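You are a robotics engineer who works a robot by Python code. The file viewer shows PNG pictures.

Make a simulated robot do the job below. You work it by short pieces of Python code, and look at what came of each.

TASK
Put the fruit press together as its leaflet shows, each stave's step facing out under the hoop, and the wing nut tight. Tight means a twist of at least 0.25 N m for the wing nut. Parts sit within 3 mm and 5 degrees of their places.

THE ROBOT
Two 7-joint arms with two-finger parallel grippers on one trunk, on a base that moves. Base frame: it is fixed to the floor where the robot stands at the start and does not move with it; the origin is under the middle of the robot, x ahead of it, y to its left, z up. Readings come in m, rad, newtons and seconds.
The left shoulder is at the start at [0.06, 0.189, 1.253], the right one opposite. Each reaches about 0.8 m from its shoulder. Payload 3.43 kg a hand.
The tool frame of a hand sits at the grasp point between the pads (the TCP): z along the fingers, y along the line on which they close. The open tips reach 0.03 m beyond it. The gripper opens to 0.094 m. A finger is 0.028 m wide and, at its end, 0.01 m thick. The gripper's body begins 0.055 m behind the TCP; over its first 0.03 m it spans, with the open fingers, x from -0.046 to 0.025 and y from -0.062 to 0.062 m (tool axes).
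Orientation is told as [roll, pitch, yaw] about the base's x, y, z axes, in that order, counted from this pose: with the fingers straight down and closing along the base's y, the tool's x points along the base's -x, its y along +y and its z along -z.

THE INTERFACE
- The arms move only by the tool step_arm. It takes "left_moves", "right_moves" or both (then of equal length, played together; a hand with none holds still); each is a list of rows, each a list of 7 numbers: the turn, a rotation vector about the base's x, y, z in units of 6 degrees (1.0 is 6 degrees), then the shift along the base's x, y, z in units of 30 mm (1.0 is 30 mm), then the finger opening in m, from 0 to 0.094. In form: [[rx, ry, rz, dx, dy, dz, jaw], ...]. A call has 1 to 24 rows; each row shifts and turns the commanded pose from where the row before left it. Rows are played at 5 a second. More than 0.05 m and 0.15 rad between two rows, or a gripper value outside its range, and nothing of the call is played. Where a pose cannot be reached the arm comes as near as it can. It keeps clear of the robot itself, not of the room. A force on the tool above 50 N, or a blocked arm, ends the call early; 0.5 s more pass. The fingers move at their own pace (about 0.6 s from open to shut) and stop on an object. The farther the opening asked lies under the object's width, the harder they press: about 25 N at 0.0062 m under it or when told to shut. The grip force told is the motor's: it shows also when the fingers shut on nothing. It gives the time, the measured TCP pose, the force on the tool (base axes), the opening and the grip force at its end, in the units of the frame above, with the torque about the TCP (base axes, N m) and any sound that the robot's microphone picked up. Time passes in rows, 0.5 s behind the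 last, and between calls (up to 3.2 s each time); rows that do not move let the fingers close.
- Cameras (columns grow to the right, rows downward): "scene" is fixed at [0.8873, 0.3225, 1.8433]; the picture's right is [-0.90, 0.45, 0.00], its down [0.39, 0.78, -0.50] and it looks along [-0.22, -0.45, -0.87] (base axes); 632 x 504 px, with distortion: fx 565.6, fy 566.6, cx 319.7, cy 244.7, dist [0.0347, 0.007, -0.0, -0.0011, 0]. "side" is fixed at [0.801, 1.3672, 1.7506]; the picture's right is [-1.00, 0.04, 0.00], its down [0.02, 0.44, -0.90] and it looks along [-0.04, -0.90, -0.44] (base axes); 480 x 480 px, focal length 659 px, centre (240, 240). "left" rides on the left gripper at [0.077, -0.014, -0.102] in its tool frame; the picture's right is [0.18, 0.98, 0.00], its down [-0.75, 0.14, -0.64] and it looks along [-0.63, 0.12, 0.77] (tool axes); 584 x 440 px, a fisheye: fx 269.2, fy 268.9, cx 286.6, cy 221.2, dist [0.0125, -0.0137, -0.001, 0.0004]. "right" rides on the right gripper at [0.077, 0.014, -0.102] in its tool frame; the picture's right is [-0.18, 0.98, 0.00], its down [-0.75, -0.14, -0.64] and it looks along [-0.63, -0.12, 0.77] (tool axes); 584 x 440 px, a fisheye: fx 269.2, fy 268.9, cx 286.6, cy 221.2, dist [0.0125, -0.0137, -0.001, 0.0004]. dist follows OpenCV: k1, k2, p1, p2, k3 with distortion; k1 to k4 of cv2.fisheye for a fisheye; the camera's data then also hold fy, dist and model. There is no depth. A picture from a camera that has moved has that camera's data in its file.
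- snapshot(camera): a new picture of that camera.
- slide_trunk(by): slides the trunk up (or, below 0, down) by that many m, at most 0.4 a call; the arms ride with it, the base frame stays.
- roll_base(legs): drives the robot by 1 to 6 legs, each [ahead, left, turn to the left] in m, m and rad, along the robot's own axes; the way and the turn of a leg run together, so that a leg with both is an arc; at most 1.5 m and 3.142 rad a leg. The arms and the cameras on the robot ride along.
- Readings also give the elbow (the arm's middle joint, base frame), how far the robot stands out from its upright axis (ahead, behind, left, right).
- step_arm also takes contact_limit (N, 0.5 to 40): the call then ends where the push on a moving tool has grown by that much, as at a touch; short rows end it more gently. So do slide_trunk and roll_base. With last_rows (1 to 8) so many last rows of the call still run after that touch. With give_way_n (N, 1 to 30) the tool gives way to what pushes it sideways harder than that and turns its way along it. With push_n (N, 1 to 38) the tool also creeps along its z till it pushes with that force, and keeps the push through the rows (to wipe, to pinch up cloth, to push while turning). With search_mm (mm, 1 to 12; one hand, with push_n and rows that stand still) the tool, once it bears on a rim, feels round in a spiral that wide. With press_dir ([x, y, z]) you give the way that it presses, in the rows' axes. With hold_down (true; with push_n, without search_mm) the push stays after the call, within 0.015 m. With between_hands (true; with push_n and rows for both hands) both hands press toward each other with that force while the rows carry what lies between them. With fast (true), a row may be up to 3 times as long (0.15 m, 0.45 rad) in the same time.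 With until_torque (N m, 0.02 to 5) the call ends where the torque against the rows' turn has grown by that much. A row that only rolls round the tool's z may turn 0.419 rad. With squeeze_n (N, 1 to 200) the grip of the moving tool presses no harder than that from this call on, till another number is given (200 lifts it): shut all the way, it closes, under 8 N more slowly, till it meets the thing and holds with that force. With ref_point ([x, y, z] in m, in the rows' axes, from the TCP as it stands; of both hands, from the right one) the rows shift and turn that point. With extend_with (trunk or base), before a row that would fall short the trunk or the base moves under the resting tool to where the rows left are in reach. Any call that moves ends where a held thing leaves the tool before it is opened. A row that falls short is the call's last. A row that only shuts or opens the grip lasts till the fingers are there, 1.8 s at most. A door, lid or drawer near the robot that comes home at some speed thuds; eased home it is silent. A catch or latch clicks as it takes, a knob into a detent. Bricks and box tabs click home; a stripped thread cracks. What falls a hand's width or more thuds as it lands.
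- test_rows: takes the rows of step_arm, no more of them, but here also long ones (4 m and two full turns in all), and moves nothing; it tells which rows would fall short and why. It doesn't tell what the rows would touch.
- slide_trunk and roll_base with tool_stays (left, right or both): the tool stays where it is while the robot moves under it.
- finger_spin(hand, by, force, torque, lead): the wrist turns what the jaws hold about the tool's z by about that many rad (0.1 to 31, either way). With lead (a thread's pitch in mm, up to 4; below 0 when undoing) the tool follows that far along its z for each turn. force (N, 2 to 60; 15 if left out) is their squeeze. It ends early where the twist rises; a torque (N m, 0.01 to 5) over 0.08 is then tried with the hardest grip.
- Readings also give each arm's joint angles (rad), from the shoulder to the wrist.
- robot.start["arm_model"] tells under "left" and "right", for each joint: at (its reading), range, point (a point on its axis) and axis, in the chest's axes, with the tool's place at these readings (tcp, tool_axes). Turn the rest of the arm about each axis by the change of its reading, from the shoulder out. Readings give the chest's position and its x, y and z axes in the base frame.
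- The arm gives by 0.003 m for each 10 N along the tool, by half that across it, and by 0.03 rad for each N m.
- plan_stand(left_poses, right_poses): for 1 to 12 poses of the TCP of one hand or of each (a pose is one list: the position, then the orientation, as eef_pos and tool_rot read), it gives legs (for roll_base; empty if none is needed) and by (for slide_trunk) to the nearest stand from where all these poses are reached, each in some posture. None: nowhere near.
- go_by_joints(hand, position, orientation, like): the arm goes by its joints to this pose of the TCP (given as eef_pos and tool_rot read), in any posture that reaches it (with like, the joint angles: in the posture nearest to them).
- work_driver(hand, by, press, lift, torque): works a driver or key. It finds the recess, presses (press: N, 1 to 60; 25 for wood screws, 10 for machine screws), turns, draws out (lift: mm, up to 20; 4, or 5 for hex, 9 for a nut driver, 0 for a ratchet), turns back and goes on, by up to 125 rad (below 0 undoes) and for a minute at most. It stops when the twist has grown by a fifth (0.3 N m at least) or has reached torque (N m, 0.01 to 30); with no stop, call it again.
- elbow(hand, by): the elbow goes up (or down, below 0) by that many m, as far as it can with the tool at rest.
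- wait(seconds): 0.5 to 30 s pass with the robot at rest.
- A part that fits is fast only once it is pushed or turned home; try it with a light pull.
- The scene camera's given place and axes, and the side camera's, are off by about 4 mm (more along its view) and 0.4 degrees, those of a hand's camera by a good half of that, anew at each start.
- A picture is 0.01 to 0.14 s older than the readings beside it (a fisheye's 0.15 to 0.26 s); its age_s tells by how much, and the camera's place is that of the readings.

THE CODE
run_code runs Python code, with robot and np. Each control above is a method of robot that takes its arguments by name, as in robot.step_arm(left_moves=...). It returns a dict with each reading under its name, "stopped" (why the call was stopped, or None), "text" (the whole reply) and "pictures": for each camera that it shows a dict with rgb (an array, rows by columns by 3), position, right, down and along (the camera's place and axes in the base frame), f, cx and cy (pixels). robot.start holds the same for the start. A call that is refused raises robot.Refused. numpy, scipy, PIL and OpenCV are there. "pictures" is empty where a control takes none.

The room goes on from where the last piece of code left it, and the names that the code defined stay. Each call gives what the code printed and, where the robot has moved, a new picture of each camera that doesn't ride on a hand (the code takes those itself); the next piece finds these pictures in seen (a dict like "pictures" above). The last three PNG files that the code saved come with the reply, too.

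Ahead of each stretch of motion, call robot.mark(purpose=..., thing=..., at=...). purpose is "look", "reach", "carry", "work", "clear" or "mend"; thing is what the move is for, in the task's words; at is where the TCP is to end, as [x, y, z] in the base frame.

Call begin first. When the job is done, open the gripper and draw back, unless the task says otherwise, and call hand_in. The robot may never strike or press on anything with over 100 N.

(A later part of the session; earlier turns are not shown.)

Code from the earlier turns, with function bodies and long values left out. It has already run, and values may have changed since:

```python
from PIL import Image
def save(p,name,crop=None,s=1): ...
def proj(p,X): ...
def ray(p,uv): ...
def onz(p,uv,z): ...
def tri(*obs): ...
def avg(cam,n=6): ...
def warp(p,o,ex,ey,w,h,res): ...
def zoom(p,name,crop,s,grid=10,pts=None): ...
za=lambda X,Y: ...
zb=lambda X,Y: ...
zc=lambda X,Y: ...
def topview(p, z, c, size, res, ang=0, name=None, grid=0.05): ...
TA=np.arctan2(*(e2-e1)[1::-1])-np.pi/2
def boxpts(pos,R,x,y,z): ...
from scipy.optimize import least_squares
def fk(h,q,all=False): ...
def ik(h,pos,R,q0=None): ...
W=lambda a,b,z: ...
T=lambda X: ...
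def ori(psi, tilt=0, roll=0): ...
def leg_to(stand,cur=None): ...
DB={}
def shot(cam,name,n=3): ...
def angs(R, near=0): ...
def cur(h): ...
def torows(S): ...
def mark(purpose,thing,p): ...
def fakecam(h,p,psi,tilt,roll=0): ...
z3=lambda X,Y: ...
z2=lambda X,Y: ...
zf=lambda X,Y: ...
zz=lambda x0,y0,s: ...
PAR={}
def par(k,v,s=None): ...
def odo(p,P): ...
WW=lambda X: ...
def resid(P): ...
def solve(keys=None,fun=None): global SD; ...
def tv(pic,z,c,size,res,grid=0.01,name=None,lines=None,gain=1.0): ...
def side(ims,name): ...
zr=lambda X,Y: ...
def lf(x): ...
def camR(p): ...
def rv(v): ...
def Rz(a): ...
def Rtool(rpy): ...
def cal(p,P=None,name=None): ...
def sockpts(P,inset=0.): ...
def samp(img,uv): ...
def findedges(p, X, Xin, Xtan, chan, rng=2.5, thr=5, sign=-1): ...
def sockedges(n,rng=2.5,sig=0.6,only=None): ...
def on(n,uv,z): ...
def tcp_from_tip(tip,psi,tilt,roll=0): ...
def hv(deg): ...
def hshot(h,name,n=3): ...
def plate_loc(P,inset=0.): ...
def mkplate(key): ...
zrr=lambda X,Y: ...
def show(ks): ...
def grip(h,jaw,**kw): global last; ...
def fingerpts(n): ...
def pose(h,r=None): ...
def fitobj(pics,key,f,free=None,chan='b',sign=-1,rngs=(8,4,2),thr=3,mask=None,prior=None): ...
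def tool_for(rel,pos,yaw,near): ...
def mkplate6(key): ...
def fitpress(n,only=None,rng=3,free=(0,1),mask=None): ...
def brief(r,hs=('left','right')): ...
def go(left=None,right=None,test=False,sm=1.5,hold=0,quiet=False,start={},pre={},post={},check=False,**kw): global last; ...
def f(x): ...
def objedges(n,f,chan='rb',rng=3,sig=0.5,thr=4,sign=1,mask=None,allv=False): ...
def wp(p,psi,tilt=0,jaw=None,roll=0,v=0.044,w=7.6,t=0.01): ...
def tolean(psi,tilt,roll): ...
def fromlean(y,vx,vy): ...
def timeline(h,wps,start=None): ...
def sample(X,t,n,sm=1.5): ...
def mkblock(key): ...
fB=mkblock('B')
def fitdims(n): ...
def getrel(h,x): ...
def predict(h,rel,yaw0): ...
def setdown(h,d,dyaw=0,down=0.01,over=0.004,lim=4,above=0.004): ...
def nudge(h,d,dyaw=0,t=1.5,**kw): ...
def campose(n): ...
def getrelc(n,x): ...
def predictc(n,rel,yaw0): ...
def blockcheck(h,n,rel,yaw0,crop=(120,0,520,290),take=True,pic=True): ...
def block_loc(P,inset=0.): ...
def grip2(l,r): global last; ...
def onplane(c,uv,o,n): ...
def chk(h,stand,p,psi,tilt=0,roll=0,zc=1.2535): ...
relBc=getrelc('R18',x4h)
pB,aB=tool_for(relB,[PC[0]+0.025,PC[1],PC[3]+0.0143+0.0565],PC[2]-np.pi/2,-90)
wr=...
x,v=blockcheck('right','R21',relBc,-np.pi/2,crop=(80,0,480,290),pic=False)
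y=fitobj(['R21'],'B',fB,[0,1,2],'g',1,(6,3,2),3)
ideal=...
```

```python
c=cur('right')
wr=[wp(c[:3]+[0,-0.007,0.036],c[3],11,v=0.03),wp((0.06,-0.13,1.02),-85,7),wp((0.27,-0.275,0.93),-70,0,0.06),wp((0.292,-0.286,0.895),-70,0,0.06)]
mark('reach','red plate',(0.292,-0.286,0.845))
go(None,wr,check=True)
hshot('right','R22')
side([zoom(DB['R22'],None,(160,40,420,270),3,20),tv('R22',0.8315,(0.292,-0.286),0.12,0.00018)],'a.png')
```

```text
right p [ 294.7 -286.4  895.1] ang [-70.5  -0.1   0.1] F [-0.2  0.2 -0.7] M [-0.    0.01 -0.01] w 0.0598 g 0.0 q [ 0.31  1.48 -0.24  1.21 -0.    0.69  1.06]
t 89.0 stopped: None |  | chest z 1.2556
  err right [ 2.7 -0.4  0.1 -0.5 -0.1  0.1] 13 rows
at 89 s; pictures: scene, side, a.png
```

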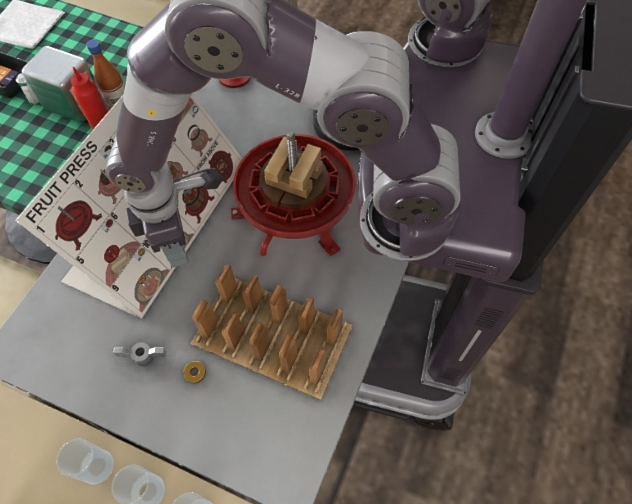

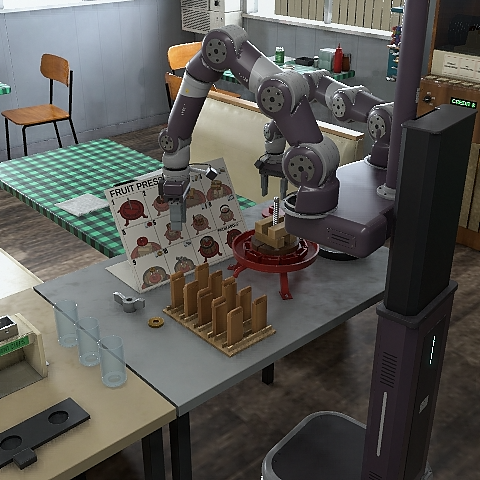

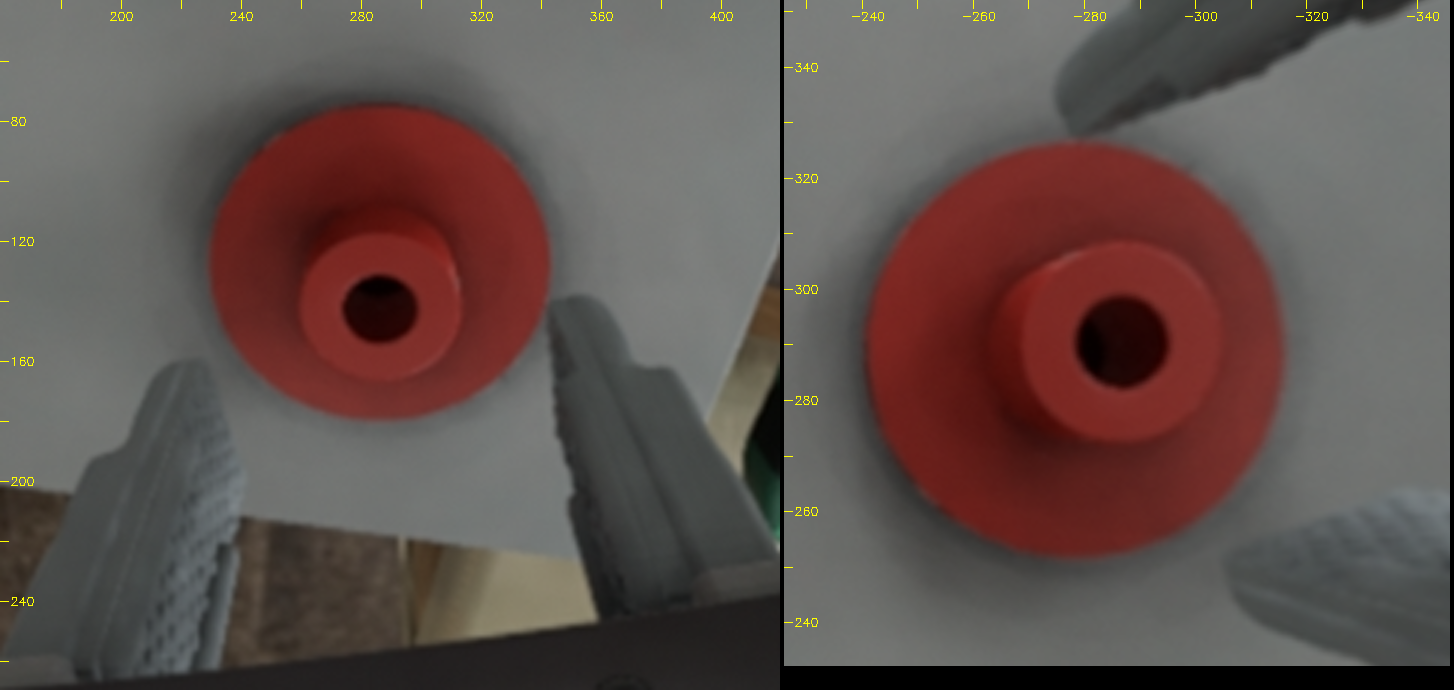

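```python
def mkrings(key,circles,n=32):
    # circles: (radius, dz, +1 if the part's bright face lies inside the circle else -1)
    th=np.linspace(0,2*np.pi,n,endpoint=False)
    def f(P,inset=0.):
        a,b,yaw,z,rx,ry=P[key]
        L=np.concatenate([np.c_[(r-inset*s)*np.cos(th),(r-inset*s)*np.sin(th),np.full(n,dz)] for r,dz,s in circles])
        return L@rv([rx,ry,0]).T+np.array([a,b,z])
    return f
def fitcircle(n,c,z,r,chan,sign,rngs=(5,2,2),thr=3,arc=None):
    x=np.array([c[0],c[1],r]); cc=cal(n)
    for rg in rngs:
        PAR['C']=np.array([x[0],x[1],0,z,0,0]); f=mkrings('C',[(x[2],0,1)],48); _,_,idx,uv,nr,_=objedges(n,f,chan,rg,.5,thr,sign,mask=arc)
        X=on(n,uv,z)[:,:2]; s=least_squares(lambda v:np.linalg.norm(X-v[:2],axis=1)-v[2],x,loss='cauchy',f_scale=0.0003); x=s.x
    print(n,'circle',np.round(x*1000,2),'z',z,len(X),np.round(np.median(np.abs(s.fun))*1000,2)); return x
h_=fitcircle('R22',(0.2905,-0.2868),0.8315,0.0085,'r',-1); fitcircle('R22',(0.2905,-0.2868),0.8315,0.018,'r',1); 
for z in(0.809,0.812): fitcircle('R22',(0.2905,-0.2868),z,0.042,'rg',1)
g=np.array([h_[0],h_[1],0.8455])
go(None,[wp(g,-70.3,0,v=0.025)],post={'right':0.0})
hshot('right','R23')
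h2=fitcircle('R23',h_,0.8315,0.0085,'r',-1); d2=fitcircle('R23',h_,0.811,0.042,'rg',1)
zoom(DB['R23'],'a.png',(160,40,420,270),3,20);
```

```text
R22 circle [ 290.51 -286.81    8.22] z 0.8315 48 0.07
R22 circle [ 290.68 -286.62   18.03] z 0.8315 46 0.14
R22 circle [ 290.37 -287.04   42.55] z 0.809 48 0.1
R22 circle [ 290.2  -285.9    41.88] z 0.812 48 0.09
right p [ 289.9 -287.9  845.3] ang [-70.    0.2  -0.1] F [-0.5  1.   0.7] M [ 0.01 -0.16  0.02] w 0.0357 g 24.7 q [ 0.32  1.6  -0.21  1.1   0.    0.65  1.04]
t 91.1 stopped: None |  | chest z 1.2556
  err right [-0.6 -1.1 -0.2  0.3  0.2 -0.1] 4 rows 
R23 circle [ 286.49 -286.78    8.38] z 0.8315 48 0.06
R23 circle [ 286.16 -286.3    41.76] z 0.811 34 0.09
at 91 s; pictures: scene, side, a.png
```

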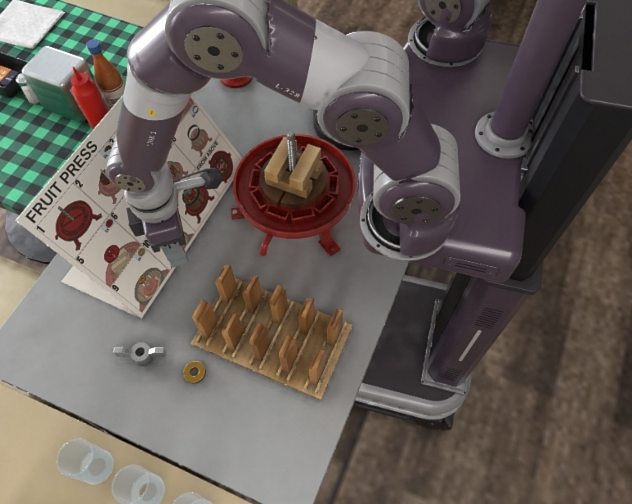

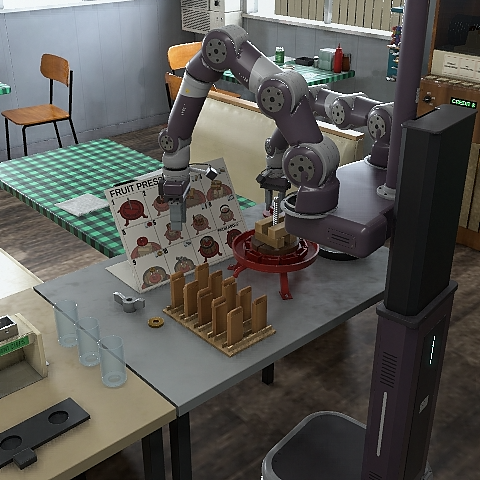

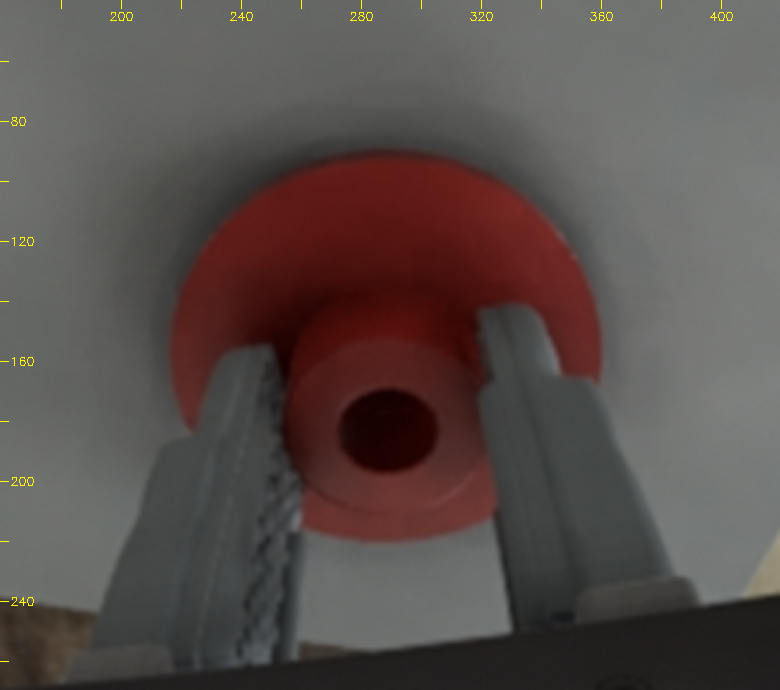

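```python
relRc=getrelc('R23',np.array([0.2864,-0.2866,0,0.8315]))
zoom(DB['L18'],'a.png',(240,0,520,170),6,10)
zoom(DB['D0'],'b.png',(160,255,280,360),12,5);
```

```text
at 91 s; pictures: a.png, b.png
```

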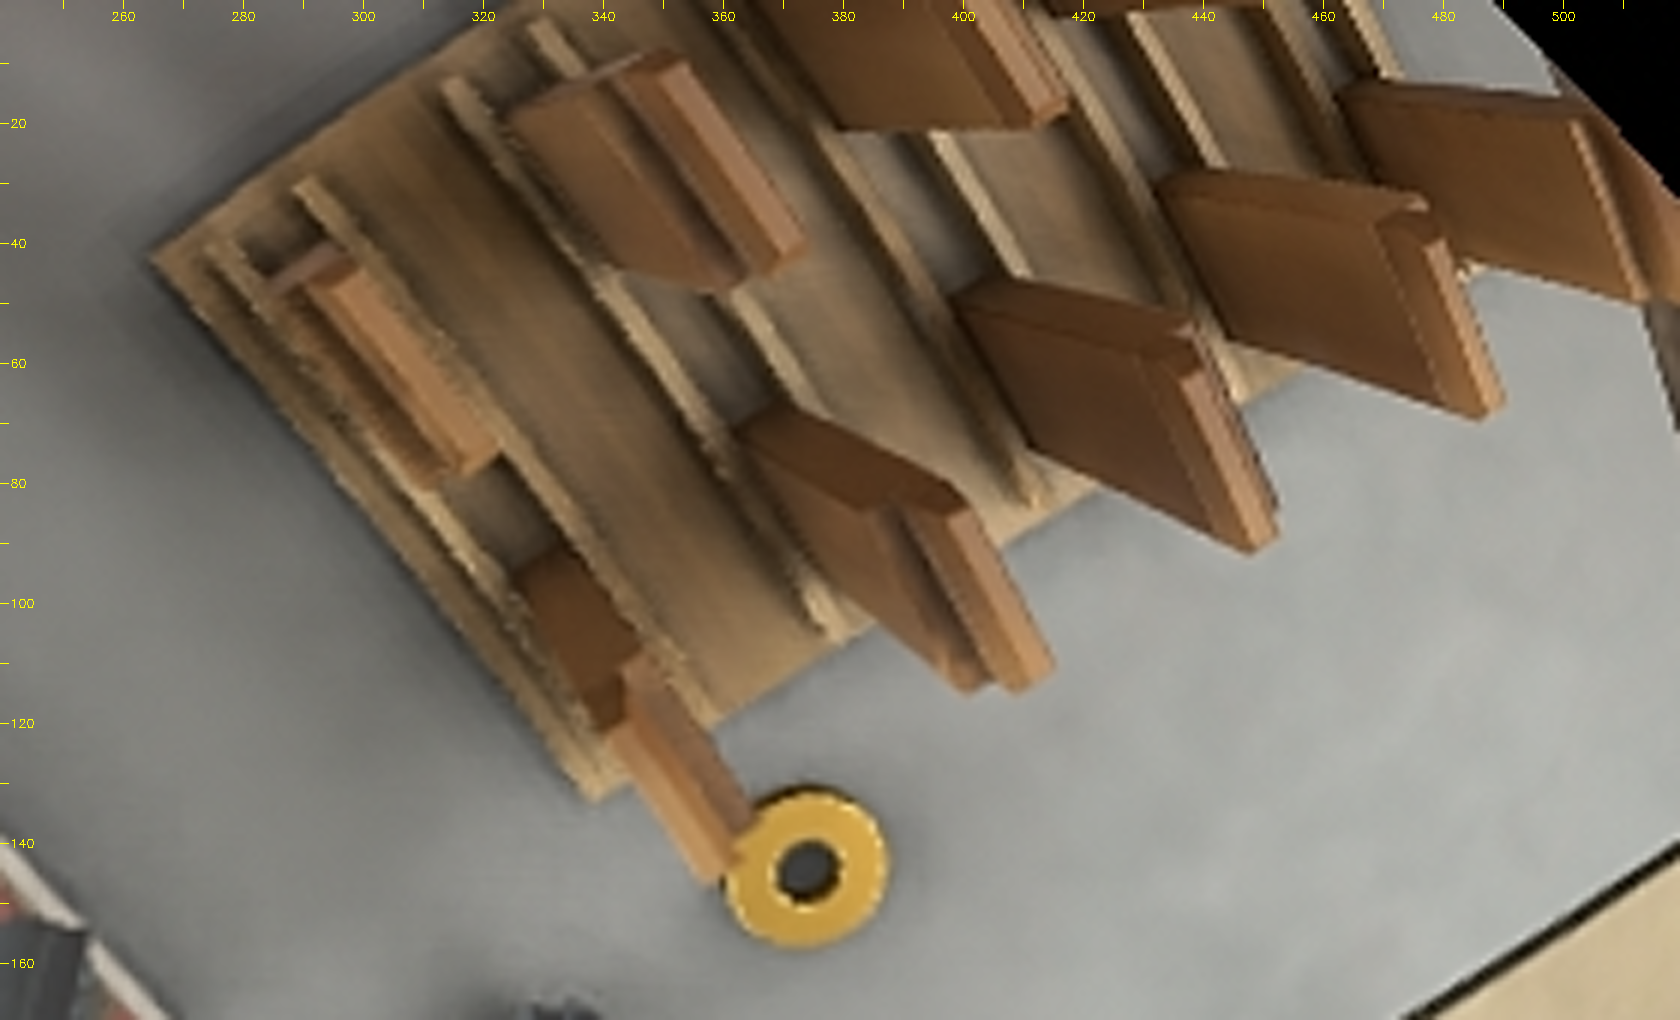

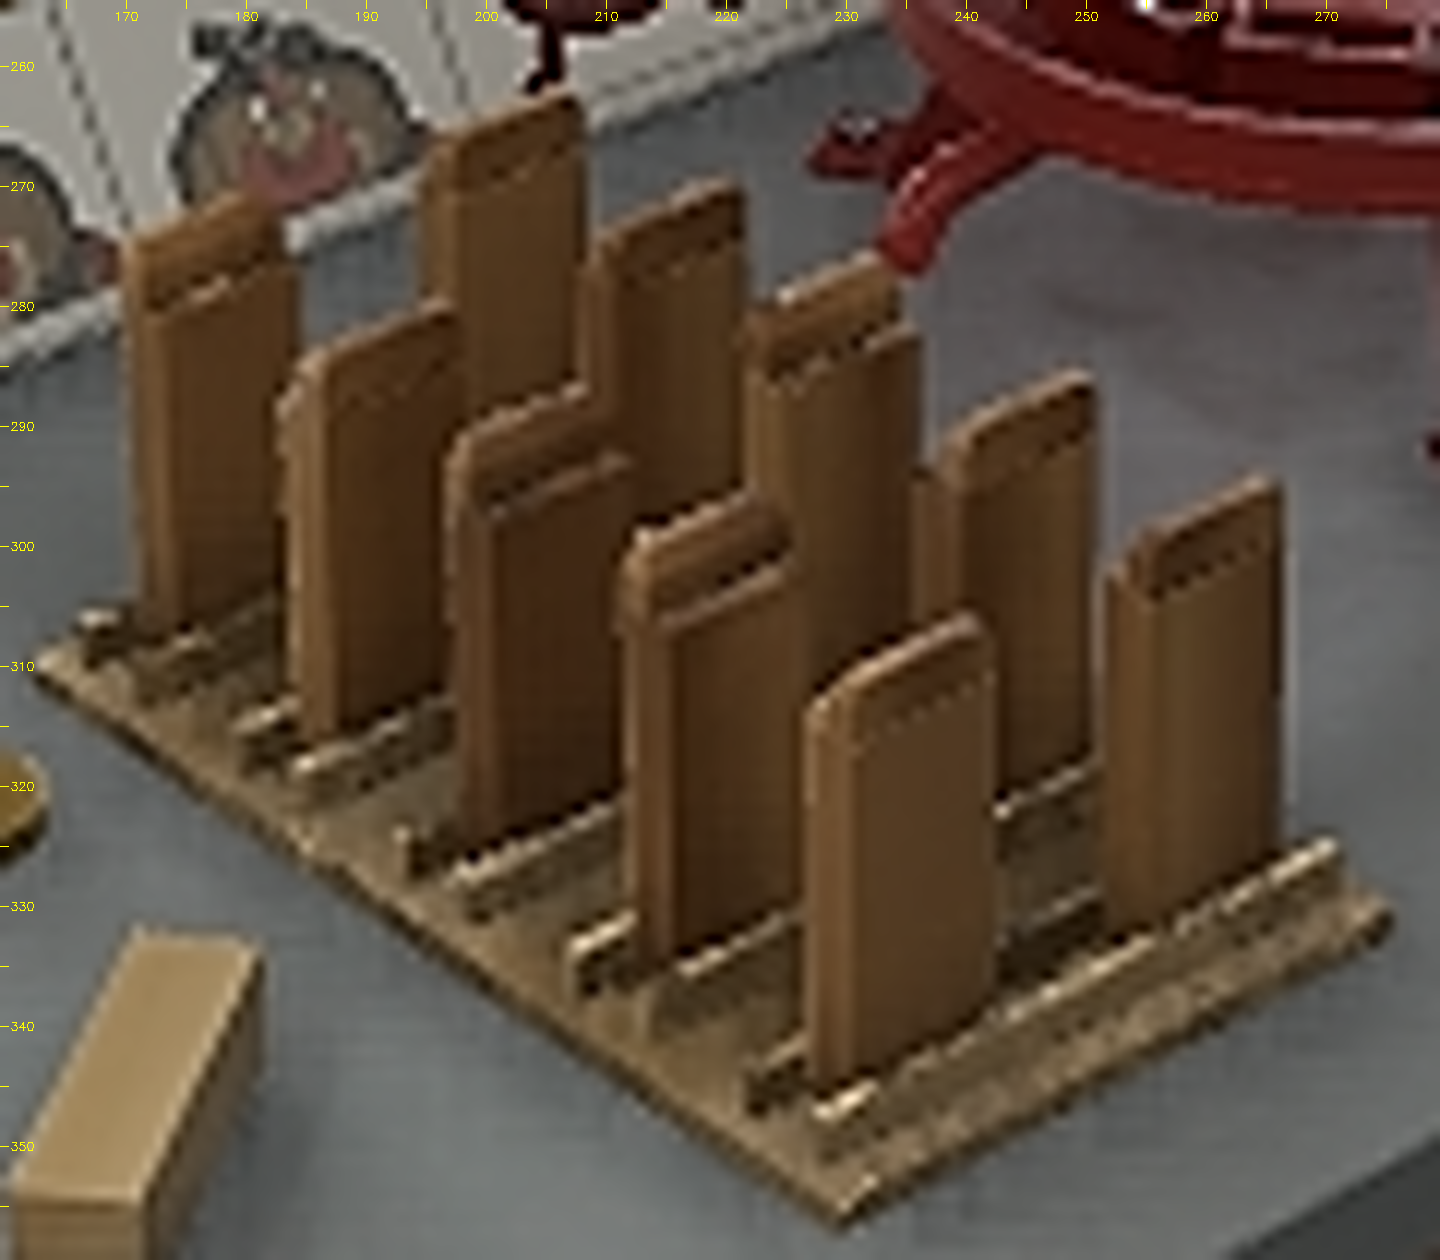

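```python
z18=zz(240,0,6); z17=zz(60,0,3.5); zD=zz(160,255,12)
def tri2(**o):
    X,r=tri(*[(cal(n),uv) for n,uv in o.items()]); return np.round(T(X)*1000,1),[q.tolist() for q in r]
print('L1 top',tri2(L18=z18(1000,600),L17=z17(832,600),D0=zD(378,333)))
print('L2 top',tri2(L18=z18(1230,460),L17=z17(978,487),D0=zD(520,412)))
print('L3 top',tri2(L18=z18(1460,328),L17=z17(1138,393),D0=zD(697,517)))
print('R0 top',tri2(L18=z18(402,372),L17=z17(508,520),D0=zD(505,112)))
print('R1 top',tri2(L18=z18(735,160),L17=z17(640,400),D0=zD(665,205)))
print('L4 top',tri2(L17=z17(1328,288),D0=zD(897,655)))
print('R3 top',tri2(L17=z17(1003,140),D0=zD(1020,398)))
print('R2 top',tri2(L17=z17(797,283),D0=zD(815,278)))
print('L0 top',tri2(L18=z18(678,800),D0=zD(192,215)))
print('L0 shoulder left near corner',tri2(L18=z18(765,825),D0=zD(178,313),L17=z17(742,706)))
print('L2 shoulder left near corner',tri2(L17=z17(1033,517),D0=zD(503,510)))
print('L1 shoulder left far corner',tri2(L18=z18(967,695),D0=zD(280,400)))
print('L1 shoulder right far',on('L18',z18(872,512),0.895),'left far',on('L18',z18(967,695),0.895))
```

```text
L1 top (array([-35.2, 339. , 912.7]), [[0.8, -0.7], [-0.8, 0.5], [-0.1, 0.2]])
L2 top (array([-85.2, 338.2, 913. ]), [[1.7, -2.0], [-2.6, 5.1], [1.0, 0.9]])
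L3 top (array([-139.4,  338.6,  913.7]), [[1.3, -1.2], [-1.9, 2.8], [0.5, 0.5]])
R0 top (array([ 21.3, 257.7, 911.9]), [[2.1, -0.7], [-2.3, 0.8], [-0.1, 0.4]])
R1 top (array([-35.1, 258.4, 913.3]), [[-0.2, 0.3], [0.2, 0.2], [0.2, -0.0]])
L4 top (array([-205.1,  341.9,  914.5]), [[-0.6, 2.6], [1.1, 0.1]])
R3 top (array([-149.2,  260.2,  915.6]), [[-0.1, 0.4], [0.1, 0.0]])
R2 top (array([-86.3, 260.1, 917.2]), [[-0.1, 1.0], [0.3, 0.1]])
L0 top (array([ 29. , 337.7, 914.3]), [[-0.0, 0.3], [0.1, 0.0]])
L0 shoulder left near corner (array([ 16.2, 355.4, 902.6]), [[2.2, -1.9], [-0.9, -0.0], [-1.9, -0.1]])
L2 shoulder left near corner (array([-97.6, 356.4, 905.3]), [[-0.0, 0.0], [0.0, 0.0]])
L1 shoulder left far corner (array([-23.9, 356.9, 899.3]), [[0.1, -0.4], [-0.2, -0.0]])
L1 shoulder right far [-0.0262  0.3217  0.895 ] left far [-0.0244  0.3595  0.895 ]
at 91 s; pictures: none, as the robot has not moved
```

```python
for stand,zc in[((-0.46,-0.015,0),1.255),((-0.46,-0.015,0),1.31)]:
    print(stand,zc)
    P={'R4':('left',(-0.202,0.259,0.918),-90),'R4hi':('left',(-0.202,0.259,1.035),-90),'L4hi':('left',(-0.202,0.339,1.035),-90),'L0':('left',(0.026,0.339,0.918),-90),'L0hi':('left',(0.026,0.339,1.035),-90),'wash':('left',(0.014,0.42,0.834),-90),'nut':('left',(0.116,0.431,0.84),-60),
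       'red':('right',(-0.011,0.014,1.10),-70),'hoop':('right',(-0.011,-0.075,1.04),0)}
    for th in(-90,-54,-18,18):
        P['s%d'%th]=('left',(-0.011+0.1*np.cos(np.radians(th)),0.014+0.1*np.sin(np.radians(th)),1.03),th-90)
    for k,(h,p,psi) in P.items(): print('  ',k,*chk(h,stand,p,psi,0,zc=zc))
```

```text
(-0.46, -0.015, 0) 1.255
   R4 [ 0.4   0.57  0.76  2.05  0.   -0.24 -1.98] 0.0
   R4hi [ 0.4  -0.01  0.81  2.17 -0.    0.17 -1.97] 0.0
   L4hi [ 0.69  0.14  0.68  2.08 -0.    0.24 -2.26] 0.0
   L0 [ 0.37  0.99  0.37  1.27 -0.    0.51 -1.94] 0.0
   L0hi [ 0.37  0.75  0.25  1.46 -0.    0.68 -1.94] 0.0
   wash [ 0.54  1.33  0.29  0.97 -0.    0.55 -2.1 ] 0.0
   nut [ 0.46  1.85 -0.21  0.51 -0.    0.93 -1.51] 16.9
   red [-0.51  0.44  0.56  1.28  0.    0.86  1.73] 0.0
   hoop [-0.32  0.42  0.68  1.4   0.    0.64  0.32] 0.0
   s-90 [-0.59  0.8   0.23  1.41  0.    0.7  -2.56] 0.0
   s-54 [-0.49  0.96  0.11  1.24  0.    0.83 -2.02] 0.0
   s-18 [-0.37  1.03  0.05  1.19  0.    0.87 -1.51] 0.0
   s18 [-0.26  0.93  0.14  1.26  0.    0.81 -1.  ] 0.0
(-0.46, -0.015, 0) 1.31
   R4 [ 0.4   0.69  0.92  1.81  0.   -0.28 -1.98] 0.0
   R4hi [ 0.4   0.31  0.74  2.17  0.01 -0.07 -1.98] 0.0
   L4hi [ 0.69  0.39  0.65  2.07 -0.02  0.04 -2.24] 0.0
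   L0 [ 0.37  1.16  0.34  1.17 -0.    0.46 -1.94] 0.0
   L0hi [ 0.37  0.89  0.25  1.43 -0.    0.58 -1.94] 0.0
   wash [ 0.54  1.56  0.19  0.82 -0.    0.57 -2.1 ] 0.0
   nut [ 0.46  2.02 -0.21  0.34 -0.    0.89 -1.51] 31.1
   red [-0.51  0.57  0.52  1.33  0.    0.72  1.73] 0.0
   hoop [-0.32  0.64  0.52  1.49  0.    0.48  0.32] 0.0
   s-90 [-0.59  0.94  0.2   1.4   0.    0.6  -2.56] 0.0
   s-54 [-0.49  1.07  0.14  1.18  0.    0.75 -2.02] 0.0
   s-18 [-0.37  1.13  0.1   1.12  0.    0.79 -1.51] 0.0
   s18 [-0.26  1.05  0.14  1.23  0.    0.72 -1.  ] 0.0
at 91 s; pictures: none, as the robot has not moved
```

```python
c=cur('right')
wr=[wp(c[:3]+[-0.005,0,0.06],-70,0),wp((0.17,-0.14,1.06),-68,0),wp((0.14,0.05,1.112),-62,0)]
mark('carry','red plate',(-0.011,0.014,1.015))
go(None,wr,check=True)
lg=leg_to((-0.46,-0.015,0)); print(lg)
last=robot.roll_base(legs=[lg]); brief(last); print(T(np.r_[last['robot x, y, heading'][:2],0]),np.degrees(last['robot x, y, heading'][2]-TA))
hshot('right','R24'); hshot('left','L19')
v=fitpress('R24',free=(0,1,2,3),rng=4); print(predictc('R24',relRc,0))
zoom(DB['R24'],'a.png',(140,0,460,270),3,20,pts=proj(cal('R24'),WW(sockpts(PAR))));
```

```text
right p [ 139.5   50.7 1114.1] ang [-62.    0.2  -0.1] F [ 0.5 -0.7 -4.7] M [-0.01 -0.02  0.02] w 0.0357 g 24.9 q [-0.47  0.73 -0.16  1.81  0.    0.76  1.69]
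t 94.9 stopped: None |  | chest z 1.2562
  err right [-0.5  0.7  2.1 -0.   0.2 -0.1] 13 rows 
[-0.15822575820441157, 0.015100312341402215, -0.13855159978803155]
left p [ -43.6  242.6 1048. ] ang [32.2 -0.1 -0.1] F [-0.1  0.2  1. ] M [-0.01 -0.01 -0.01] w 0.0402 g 0.1 q [ 0.19  0.49  0.31  1.9  -0.    0.44  0.38]
right p [ -10.6   -6.  1113.3] ang [-69.8   0.2   0. ] F [ 0.6 -0.4 -4.5] M [-0.04  0.    0.01] w 0.0357 g 24.2 q [-0.47  0.73 -0.16  1.8   0.    0.76  1.69]
t 96.9 stopped: None |  | chest z 1.2567
[-0.4542 -0.0188  0.    ] 0.14619589886068296
R24 press [-11.3  16.   -7.5 899.7] n 79 med 0.13
[-0.0125 -0.0039  0.004   1.0994  0.0011 -0.0001]
at 97 s; pictures: scene, side, a.png
```

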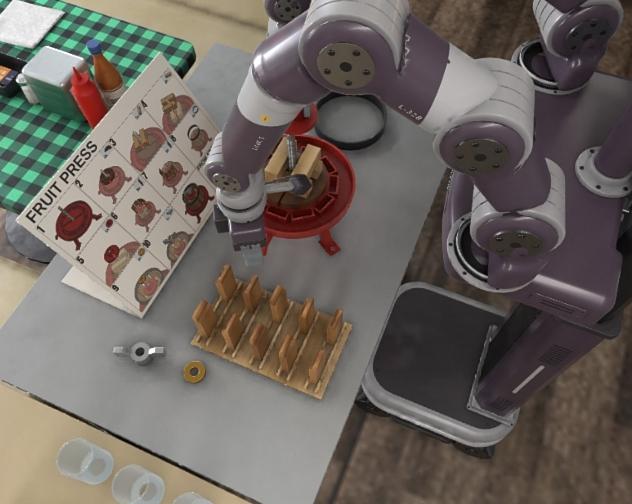

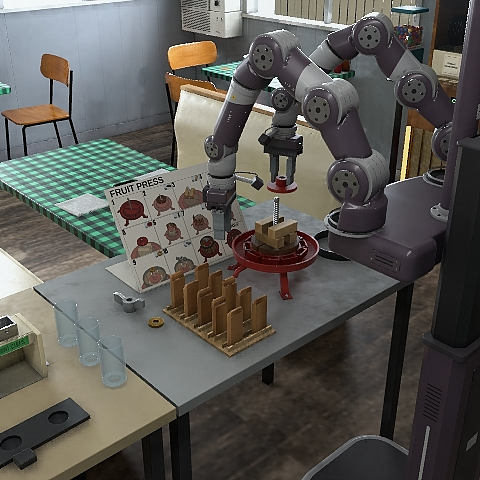

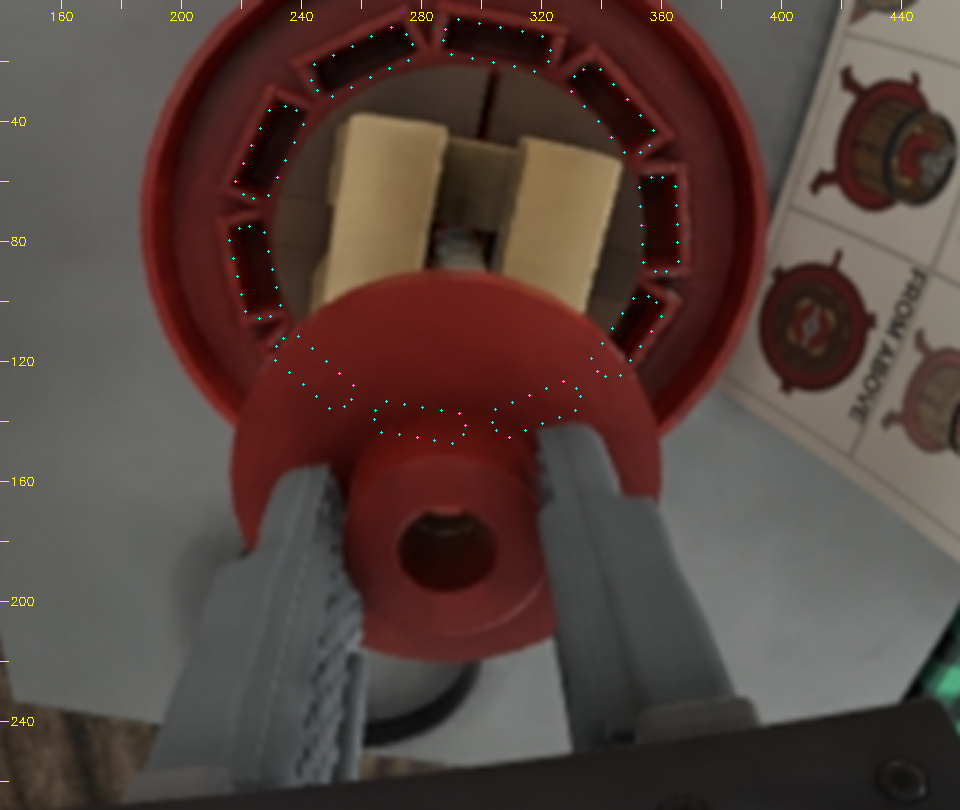

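```python
for s in(-1,1):
    PAR['B']=np.r_[v[:2]+hv(np.degrees(v[2]))[:2]*0.025*s,v[2]-np.pi/2,v[3]+0.071]; m=np.ones(28,bool); m[[6,7,8,15,16,17,18,19,20,21,22]]=False
    y=fitobj(['R24'],'B',fB,[0,1,2],'g',1,(3,2),3,mask=m); print('block',s,np.round((y-v)*1000,1))
c=cur('right')
go(None,[wp(c[:3]+[0.0012,0.0199,-0.010],c[3],0,v=0.015),wp(c[:3]+[0.0012,0.0199,-0.021],c[3],0,v=0.01)],sm=1)
def ringcheck(h,n,rel,**k):
    hshot(h,n); v=fitpress(n,free=(0,1,2,3),rng=4,**k); x=predictc(n,rel,0); print('held rel. press',np.round((x[[0,1,3]]-v[[0,1,3]])*1000,1),'lean',np.round(np.degrees(x[4:]),2)); return x,v
x,v=ringcheck('right','R25',relRc)
D5=shot('side','D5',3); S5=shot('scene','S5',3)
side([zoom(DB['R25'],None,(140,0,460,270),2,20),zoom(D5,None,(245,150,315,230),7,10)],'a.png')
```

```text
B [  -36.8    15.5 -1577.3   970.7] n 16 med 0.09 in 1.0
block -1 [  -25.5    -0.5 -1569.8    71. ]
B [   14.5    16.9 -1569.9   970.7] n 15 med 0.09 in 1.0
block 1 [   25.8     0.9 -1562.3    71. ]
right p [  -7.8   14.4 1092.5] ang [-69.8   0.1   0. ] F [ 0.5 -0.2 -3.8] M [ 0.04 -0.03  0.04] w 0.0357 g 25.0 q [-0.51  0.79 -0.15  1.75  0.    0.74  1.72]
t 98.0 stopped: None |  | chest z 1.2567
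  err right [1.6 0.5 0.2 0.  0.1 0. ] 4 rows 
R25 press [-12.3  15.2  -8.5 898.1] n 76 med 0.12
held rel. press [  3.    0.2 181.3] lean [-0.   -0.08]
at 98 s; pictures: scene, side, a.png
```

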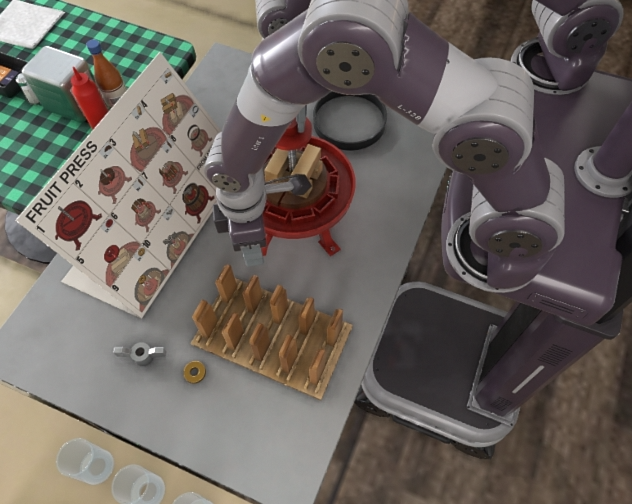

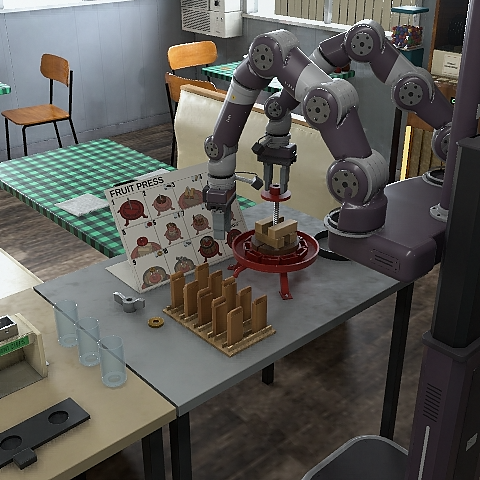

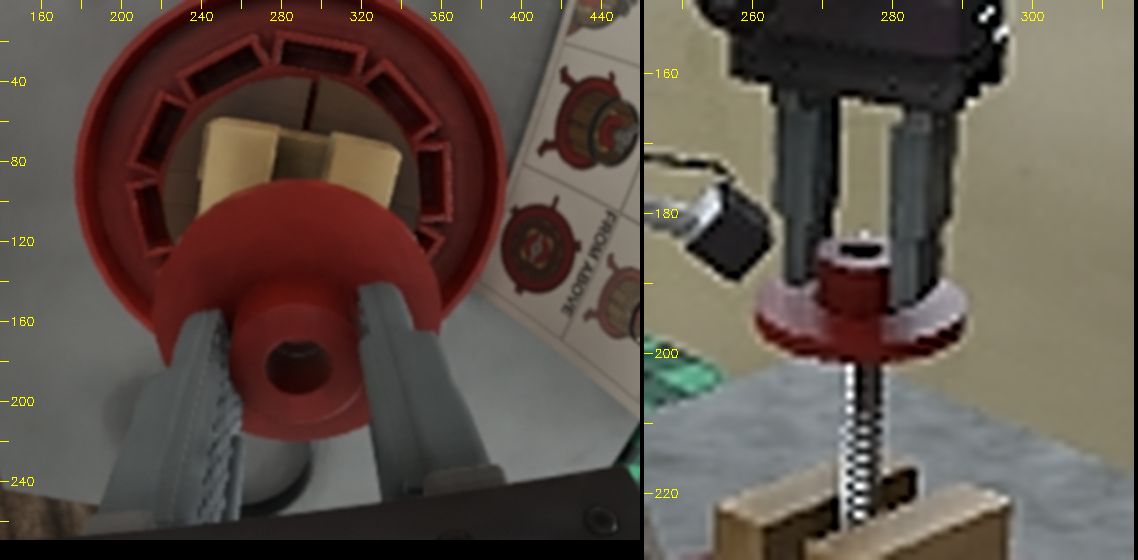

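```python
c=cur('right')
go(None,[wp(c[:3]+[-0.0024,0,-0.004],c[3],0,v=0.005),wp(c[:3]+[-0.0024,0,-0.086],c[3],0,v=0.005)],sm=0.6,contact_limit=8,give_way_n=2)
x,v=ringcheck('right','R26',relRc)
D5=shot('side','D5',3)
side([zoom(DB['R26'],None,(140,0,460,270),2,20),zoom(D5,None,(245,170,315,250),7,10)],'a.png')
```

```text
right p [  -9.8   14.8 1015.6] ang [-69.7  -0.5  -0.1] F [-1.5 -0.8 -1.9] M [-0.    0.06 -0.02] w 0.0357 g 25.0 q [-0.52  0.92 -0.07  1.72 -0.01  0.57  1.74]
t 102.1 stopped: stopped in row 18 (right hand): the force on the tool changed by as much as was asked; the commanded pose now lies on the row's line, as far along as the tool got |  | chest z 1.2565
  err right [ 0.4  0.4  9.1  0.1 -0.5 -0.1] 18 rows 
R26 press [-13.2  15.9  -5.6 900.2] n 84 med 0.14
held rel. press [  0.4   0.4 101.6] lean [-0.55 -0.11]
at 102 s; pictures: scene, side, a.png
```

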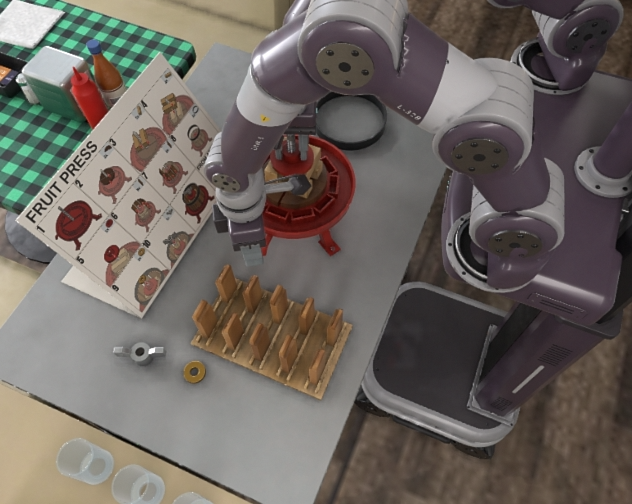

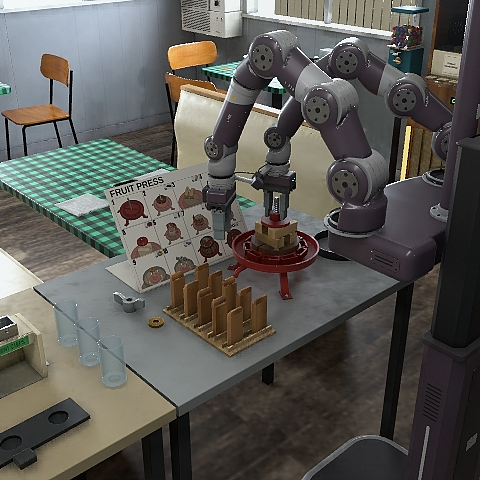

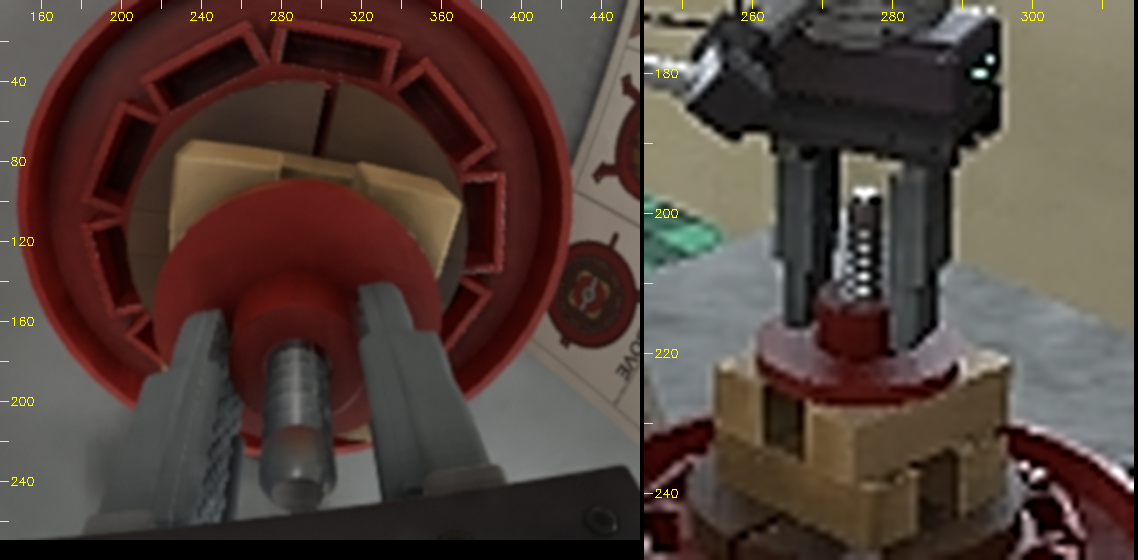

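```python
hp=[]
for q in[(607,251),(448,420),(787,420),(640,577)]: hp.append(on('R1',z3(*q),0.82))
print(np.array(hp))
ROW=[0.0265,-0.0305,-0.0875,-0.1445,-0.2015]; COL={'R':0.259,'L':0.339}
FACE={'R0':0,'R1':0,'R2':180,'R3':0,'R4':0,'L0':180,'L1':0,'L2':180,'L3':180,'L4':0}
def rackpos(k): return np.array([ROW[int(k[1])],COL[k[0]],0])
c=cur('right')
wr=[wp(c[:3]+[0.008,-0.025,0.012],c[3],0,v=0.025),wp((0.0,-0.12,1.04),-55,0),wp((-0.02,-0.32,0.97),-10,0,0.04),wp((-0.025,-0.358,0.92),0,0,0.03)]
wl=[wp((-0.03,0.255,1.03),-70,0),wp(rackpos('R4')*0+rackpos('R0')+[0,0,0.965],-90,0,0.034)]
mark('reach','stave',rackpos('R0')+[0,0,0.918])
go(wl,wr,check=True,pre={'right':0.056})
hshot('left','L20'); hshot('right','R27')
side([zoom(DB['L20'],None,(100,0,480,290),2.3,20),zoom(DB['R27'],None,(180,0,560,290),2.3,20)],'a.png')
```

```text
[[-0.1183 -0.2431  0.82  ]
 [-0.0466 -0.3436  0.82  ]
 [-0.0283 -0.1698  0.82  ]
 [ 0.0567 -0.2581  0.82  ]]
left p [ 24.8 257.  965.2] ang [-89.8   0.2   0.2] F [0.8 0.6 0.4] M [-0.02 -0.01  0.  ] w 0.0339 g 0.0 q [ 0.19  0.84  0.3   1.53 -0.01  0.47 -1.76]
right p [ -27.2 -360.3  919.4] ang [-0.   0.3  0.2] F [-0.3 -0.1  0.3] M [-0.02  0.03 -0.02] w 0.0297 g 0.1 q [ 0.4   1.02  0.11  1.74 -0.02  0.28 -0.38]
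t 107.4 stopped: None |  | chest z 1.2567
  err left [-1.7 -2.   0.2  0.2  0.2  0.2] 18 rows 
  err right [-2.2 -2.3 -0.6 -0.   0.3  0.2] 18 rows
at 107 s; pictures: scene, side, a.png
```

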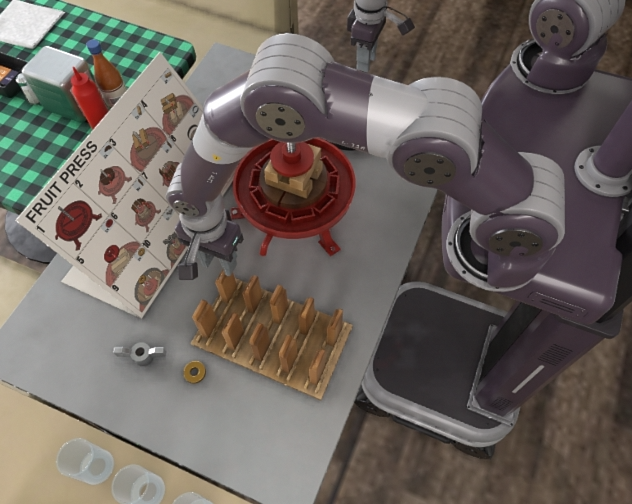

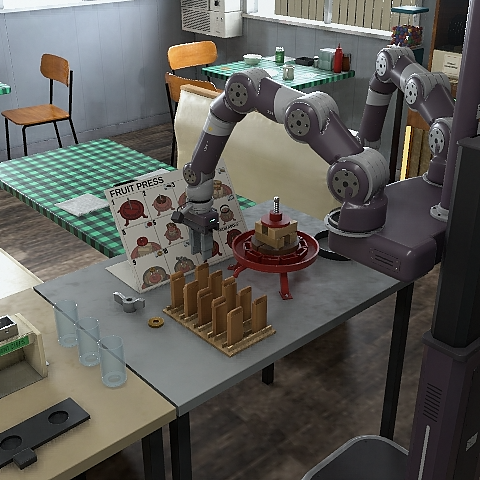

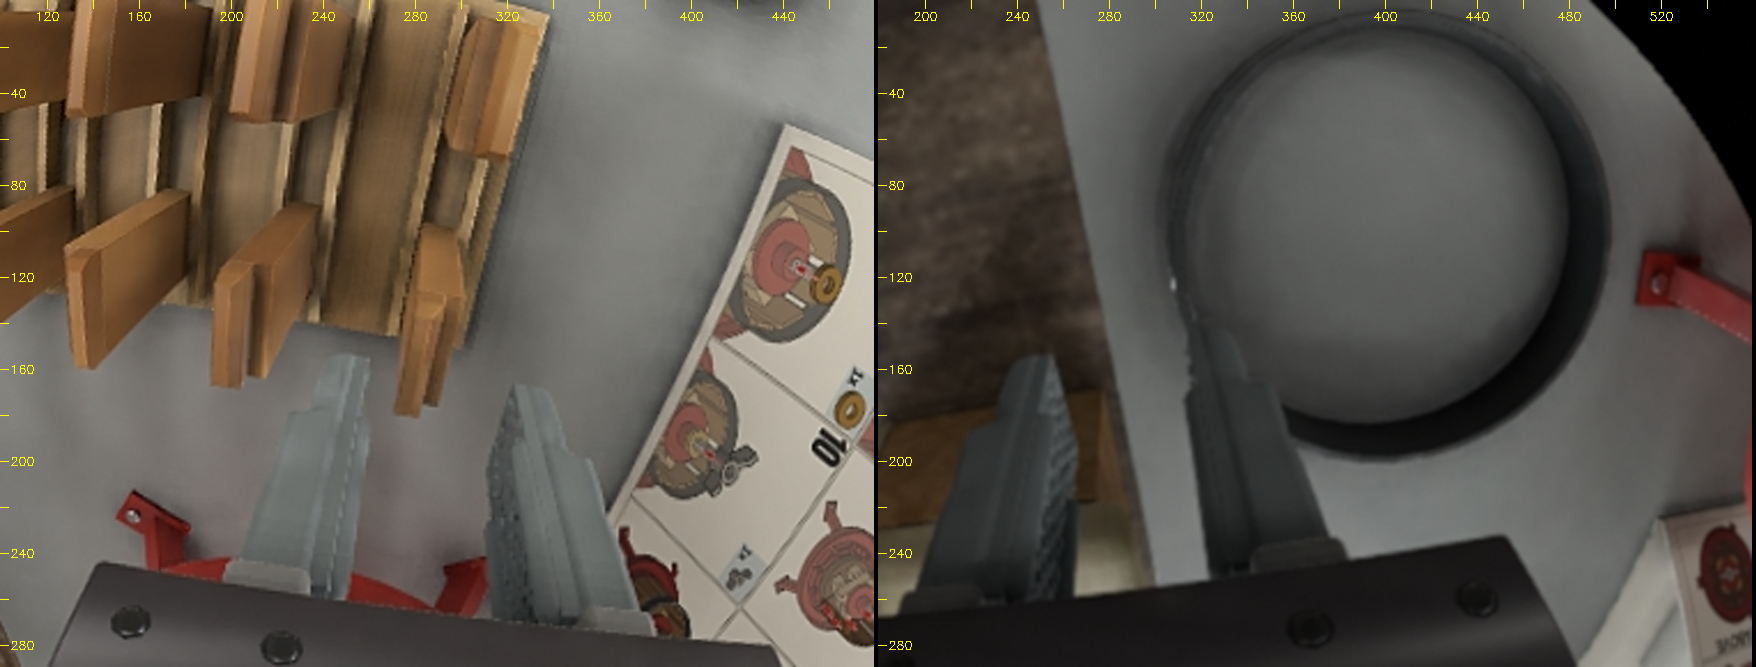

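```python
def stave_wire(a,b,yaw,zb,Wd=0.036,Th=0.012,Hs=0.096,H=0.108,Tt=0.006,n=14):
    E=[]
    def box(u0,u1,v,z0,z1):
        C=[(u0,-v),(u1,-v),(u1,v),(u0,v)]
        for i in range(4):
            E.append(((*C[i],z0),(*C[i],z1))); E.append(((*C[i],z1),(*C[(i+1)%4],z1))); E.append(((*C[i],z0),(*C[(i+1)%4],z0)))
    box(-Th/2,Th/2,Wd/2,0,Hs); box(-Th/2,-Th/2+Tt,Wd/2,Hs,H)
    X=np.concatenate([np.linspace(p,q,max(2,int(np.linalg.norm(np.subtract(p,q))/0.004))) for p,q in E])
    return X@Rz(yaw).T+np.array([a,b,zb])
pts=np.concatenate([stave_wire(*rackpos(k)[:2],np.radians(FACE[k]),0.806) for k in('R0','R1','R2','L0','L1')])
a=zoom(DB['L20'],None,(180,80,320,195),8,10); b=zoom(DB['L20'],None,(110,0,340,195),4.7,10,pts=proj(cal('L20'),WW(pts)))
Image.fromarray(a).save('a.png'); Image.fromarray(b).save('b.png')
```

```text
at 107 s; pictures: a.png, b.png
```

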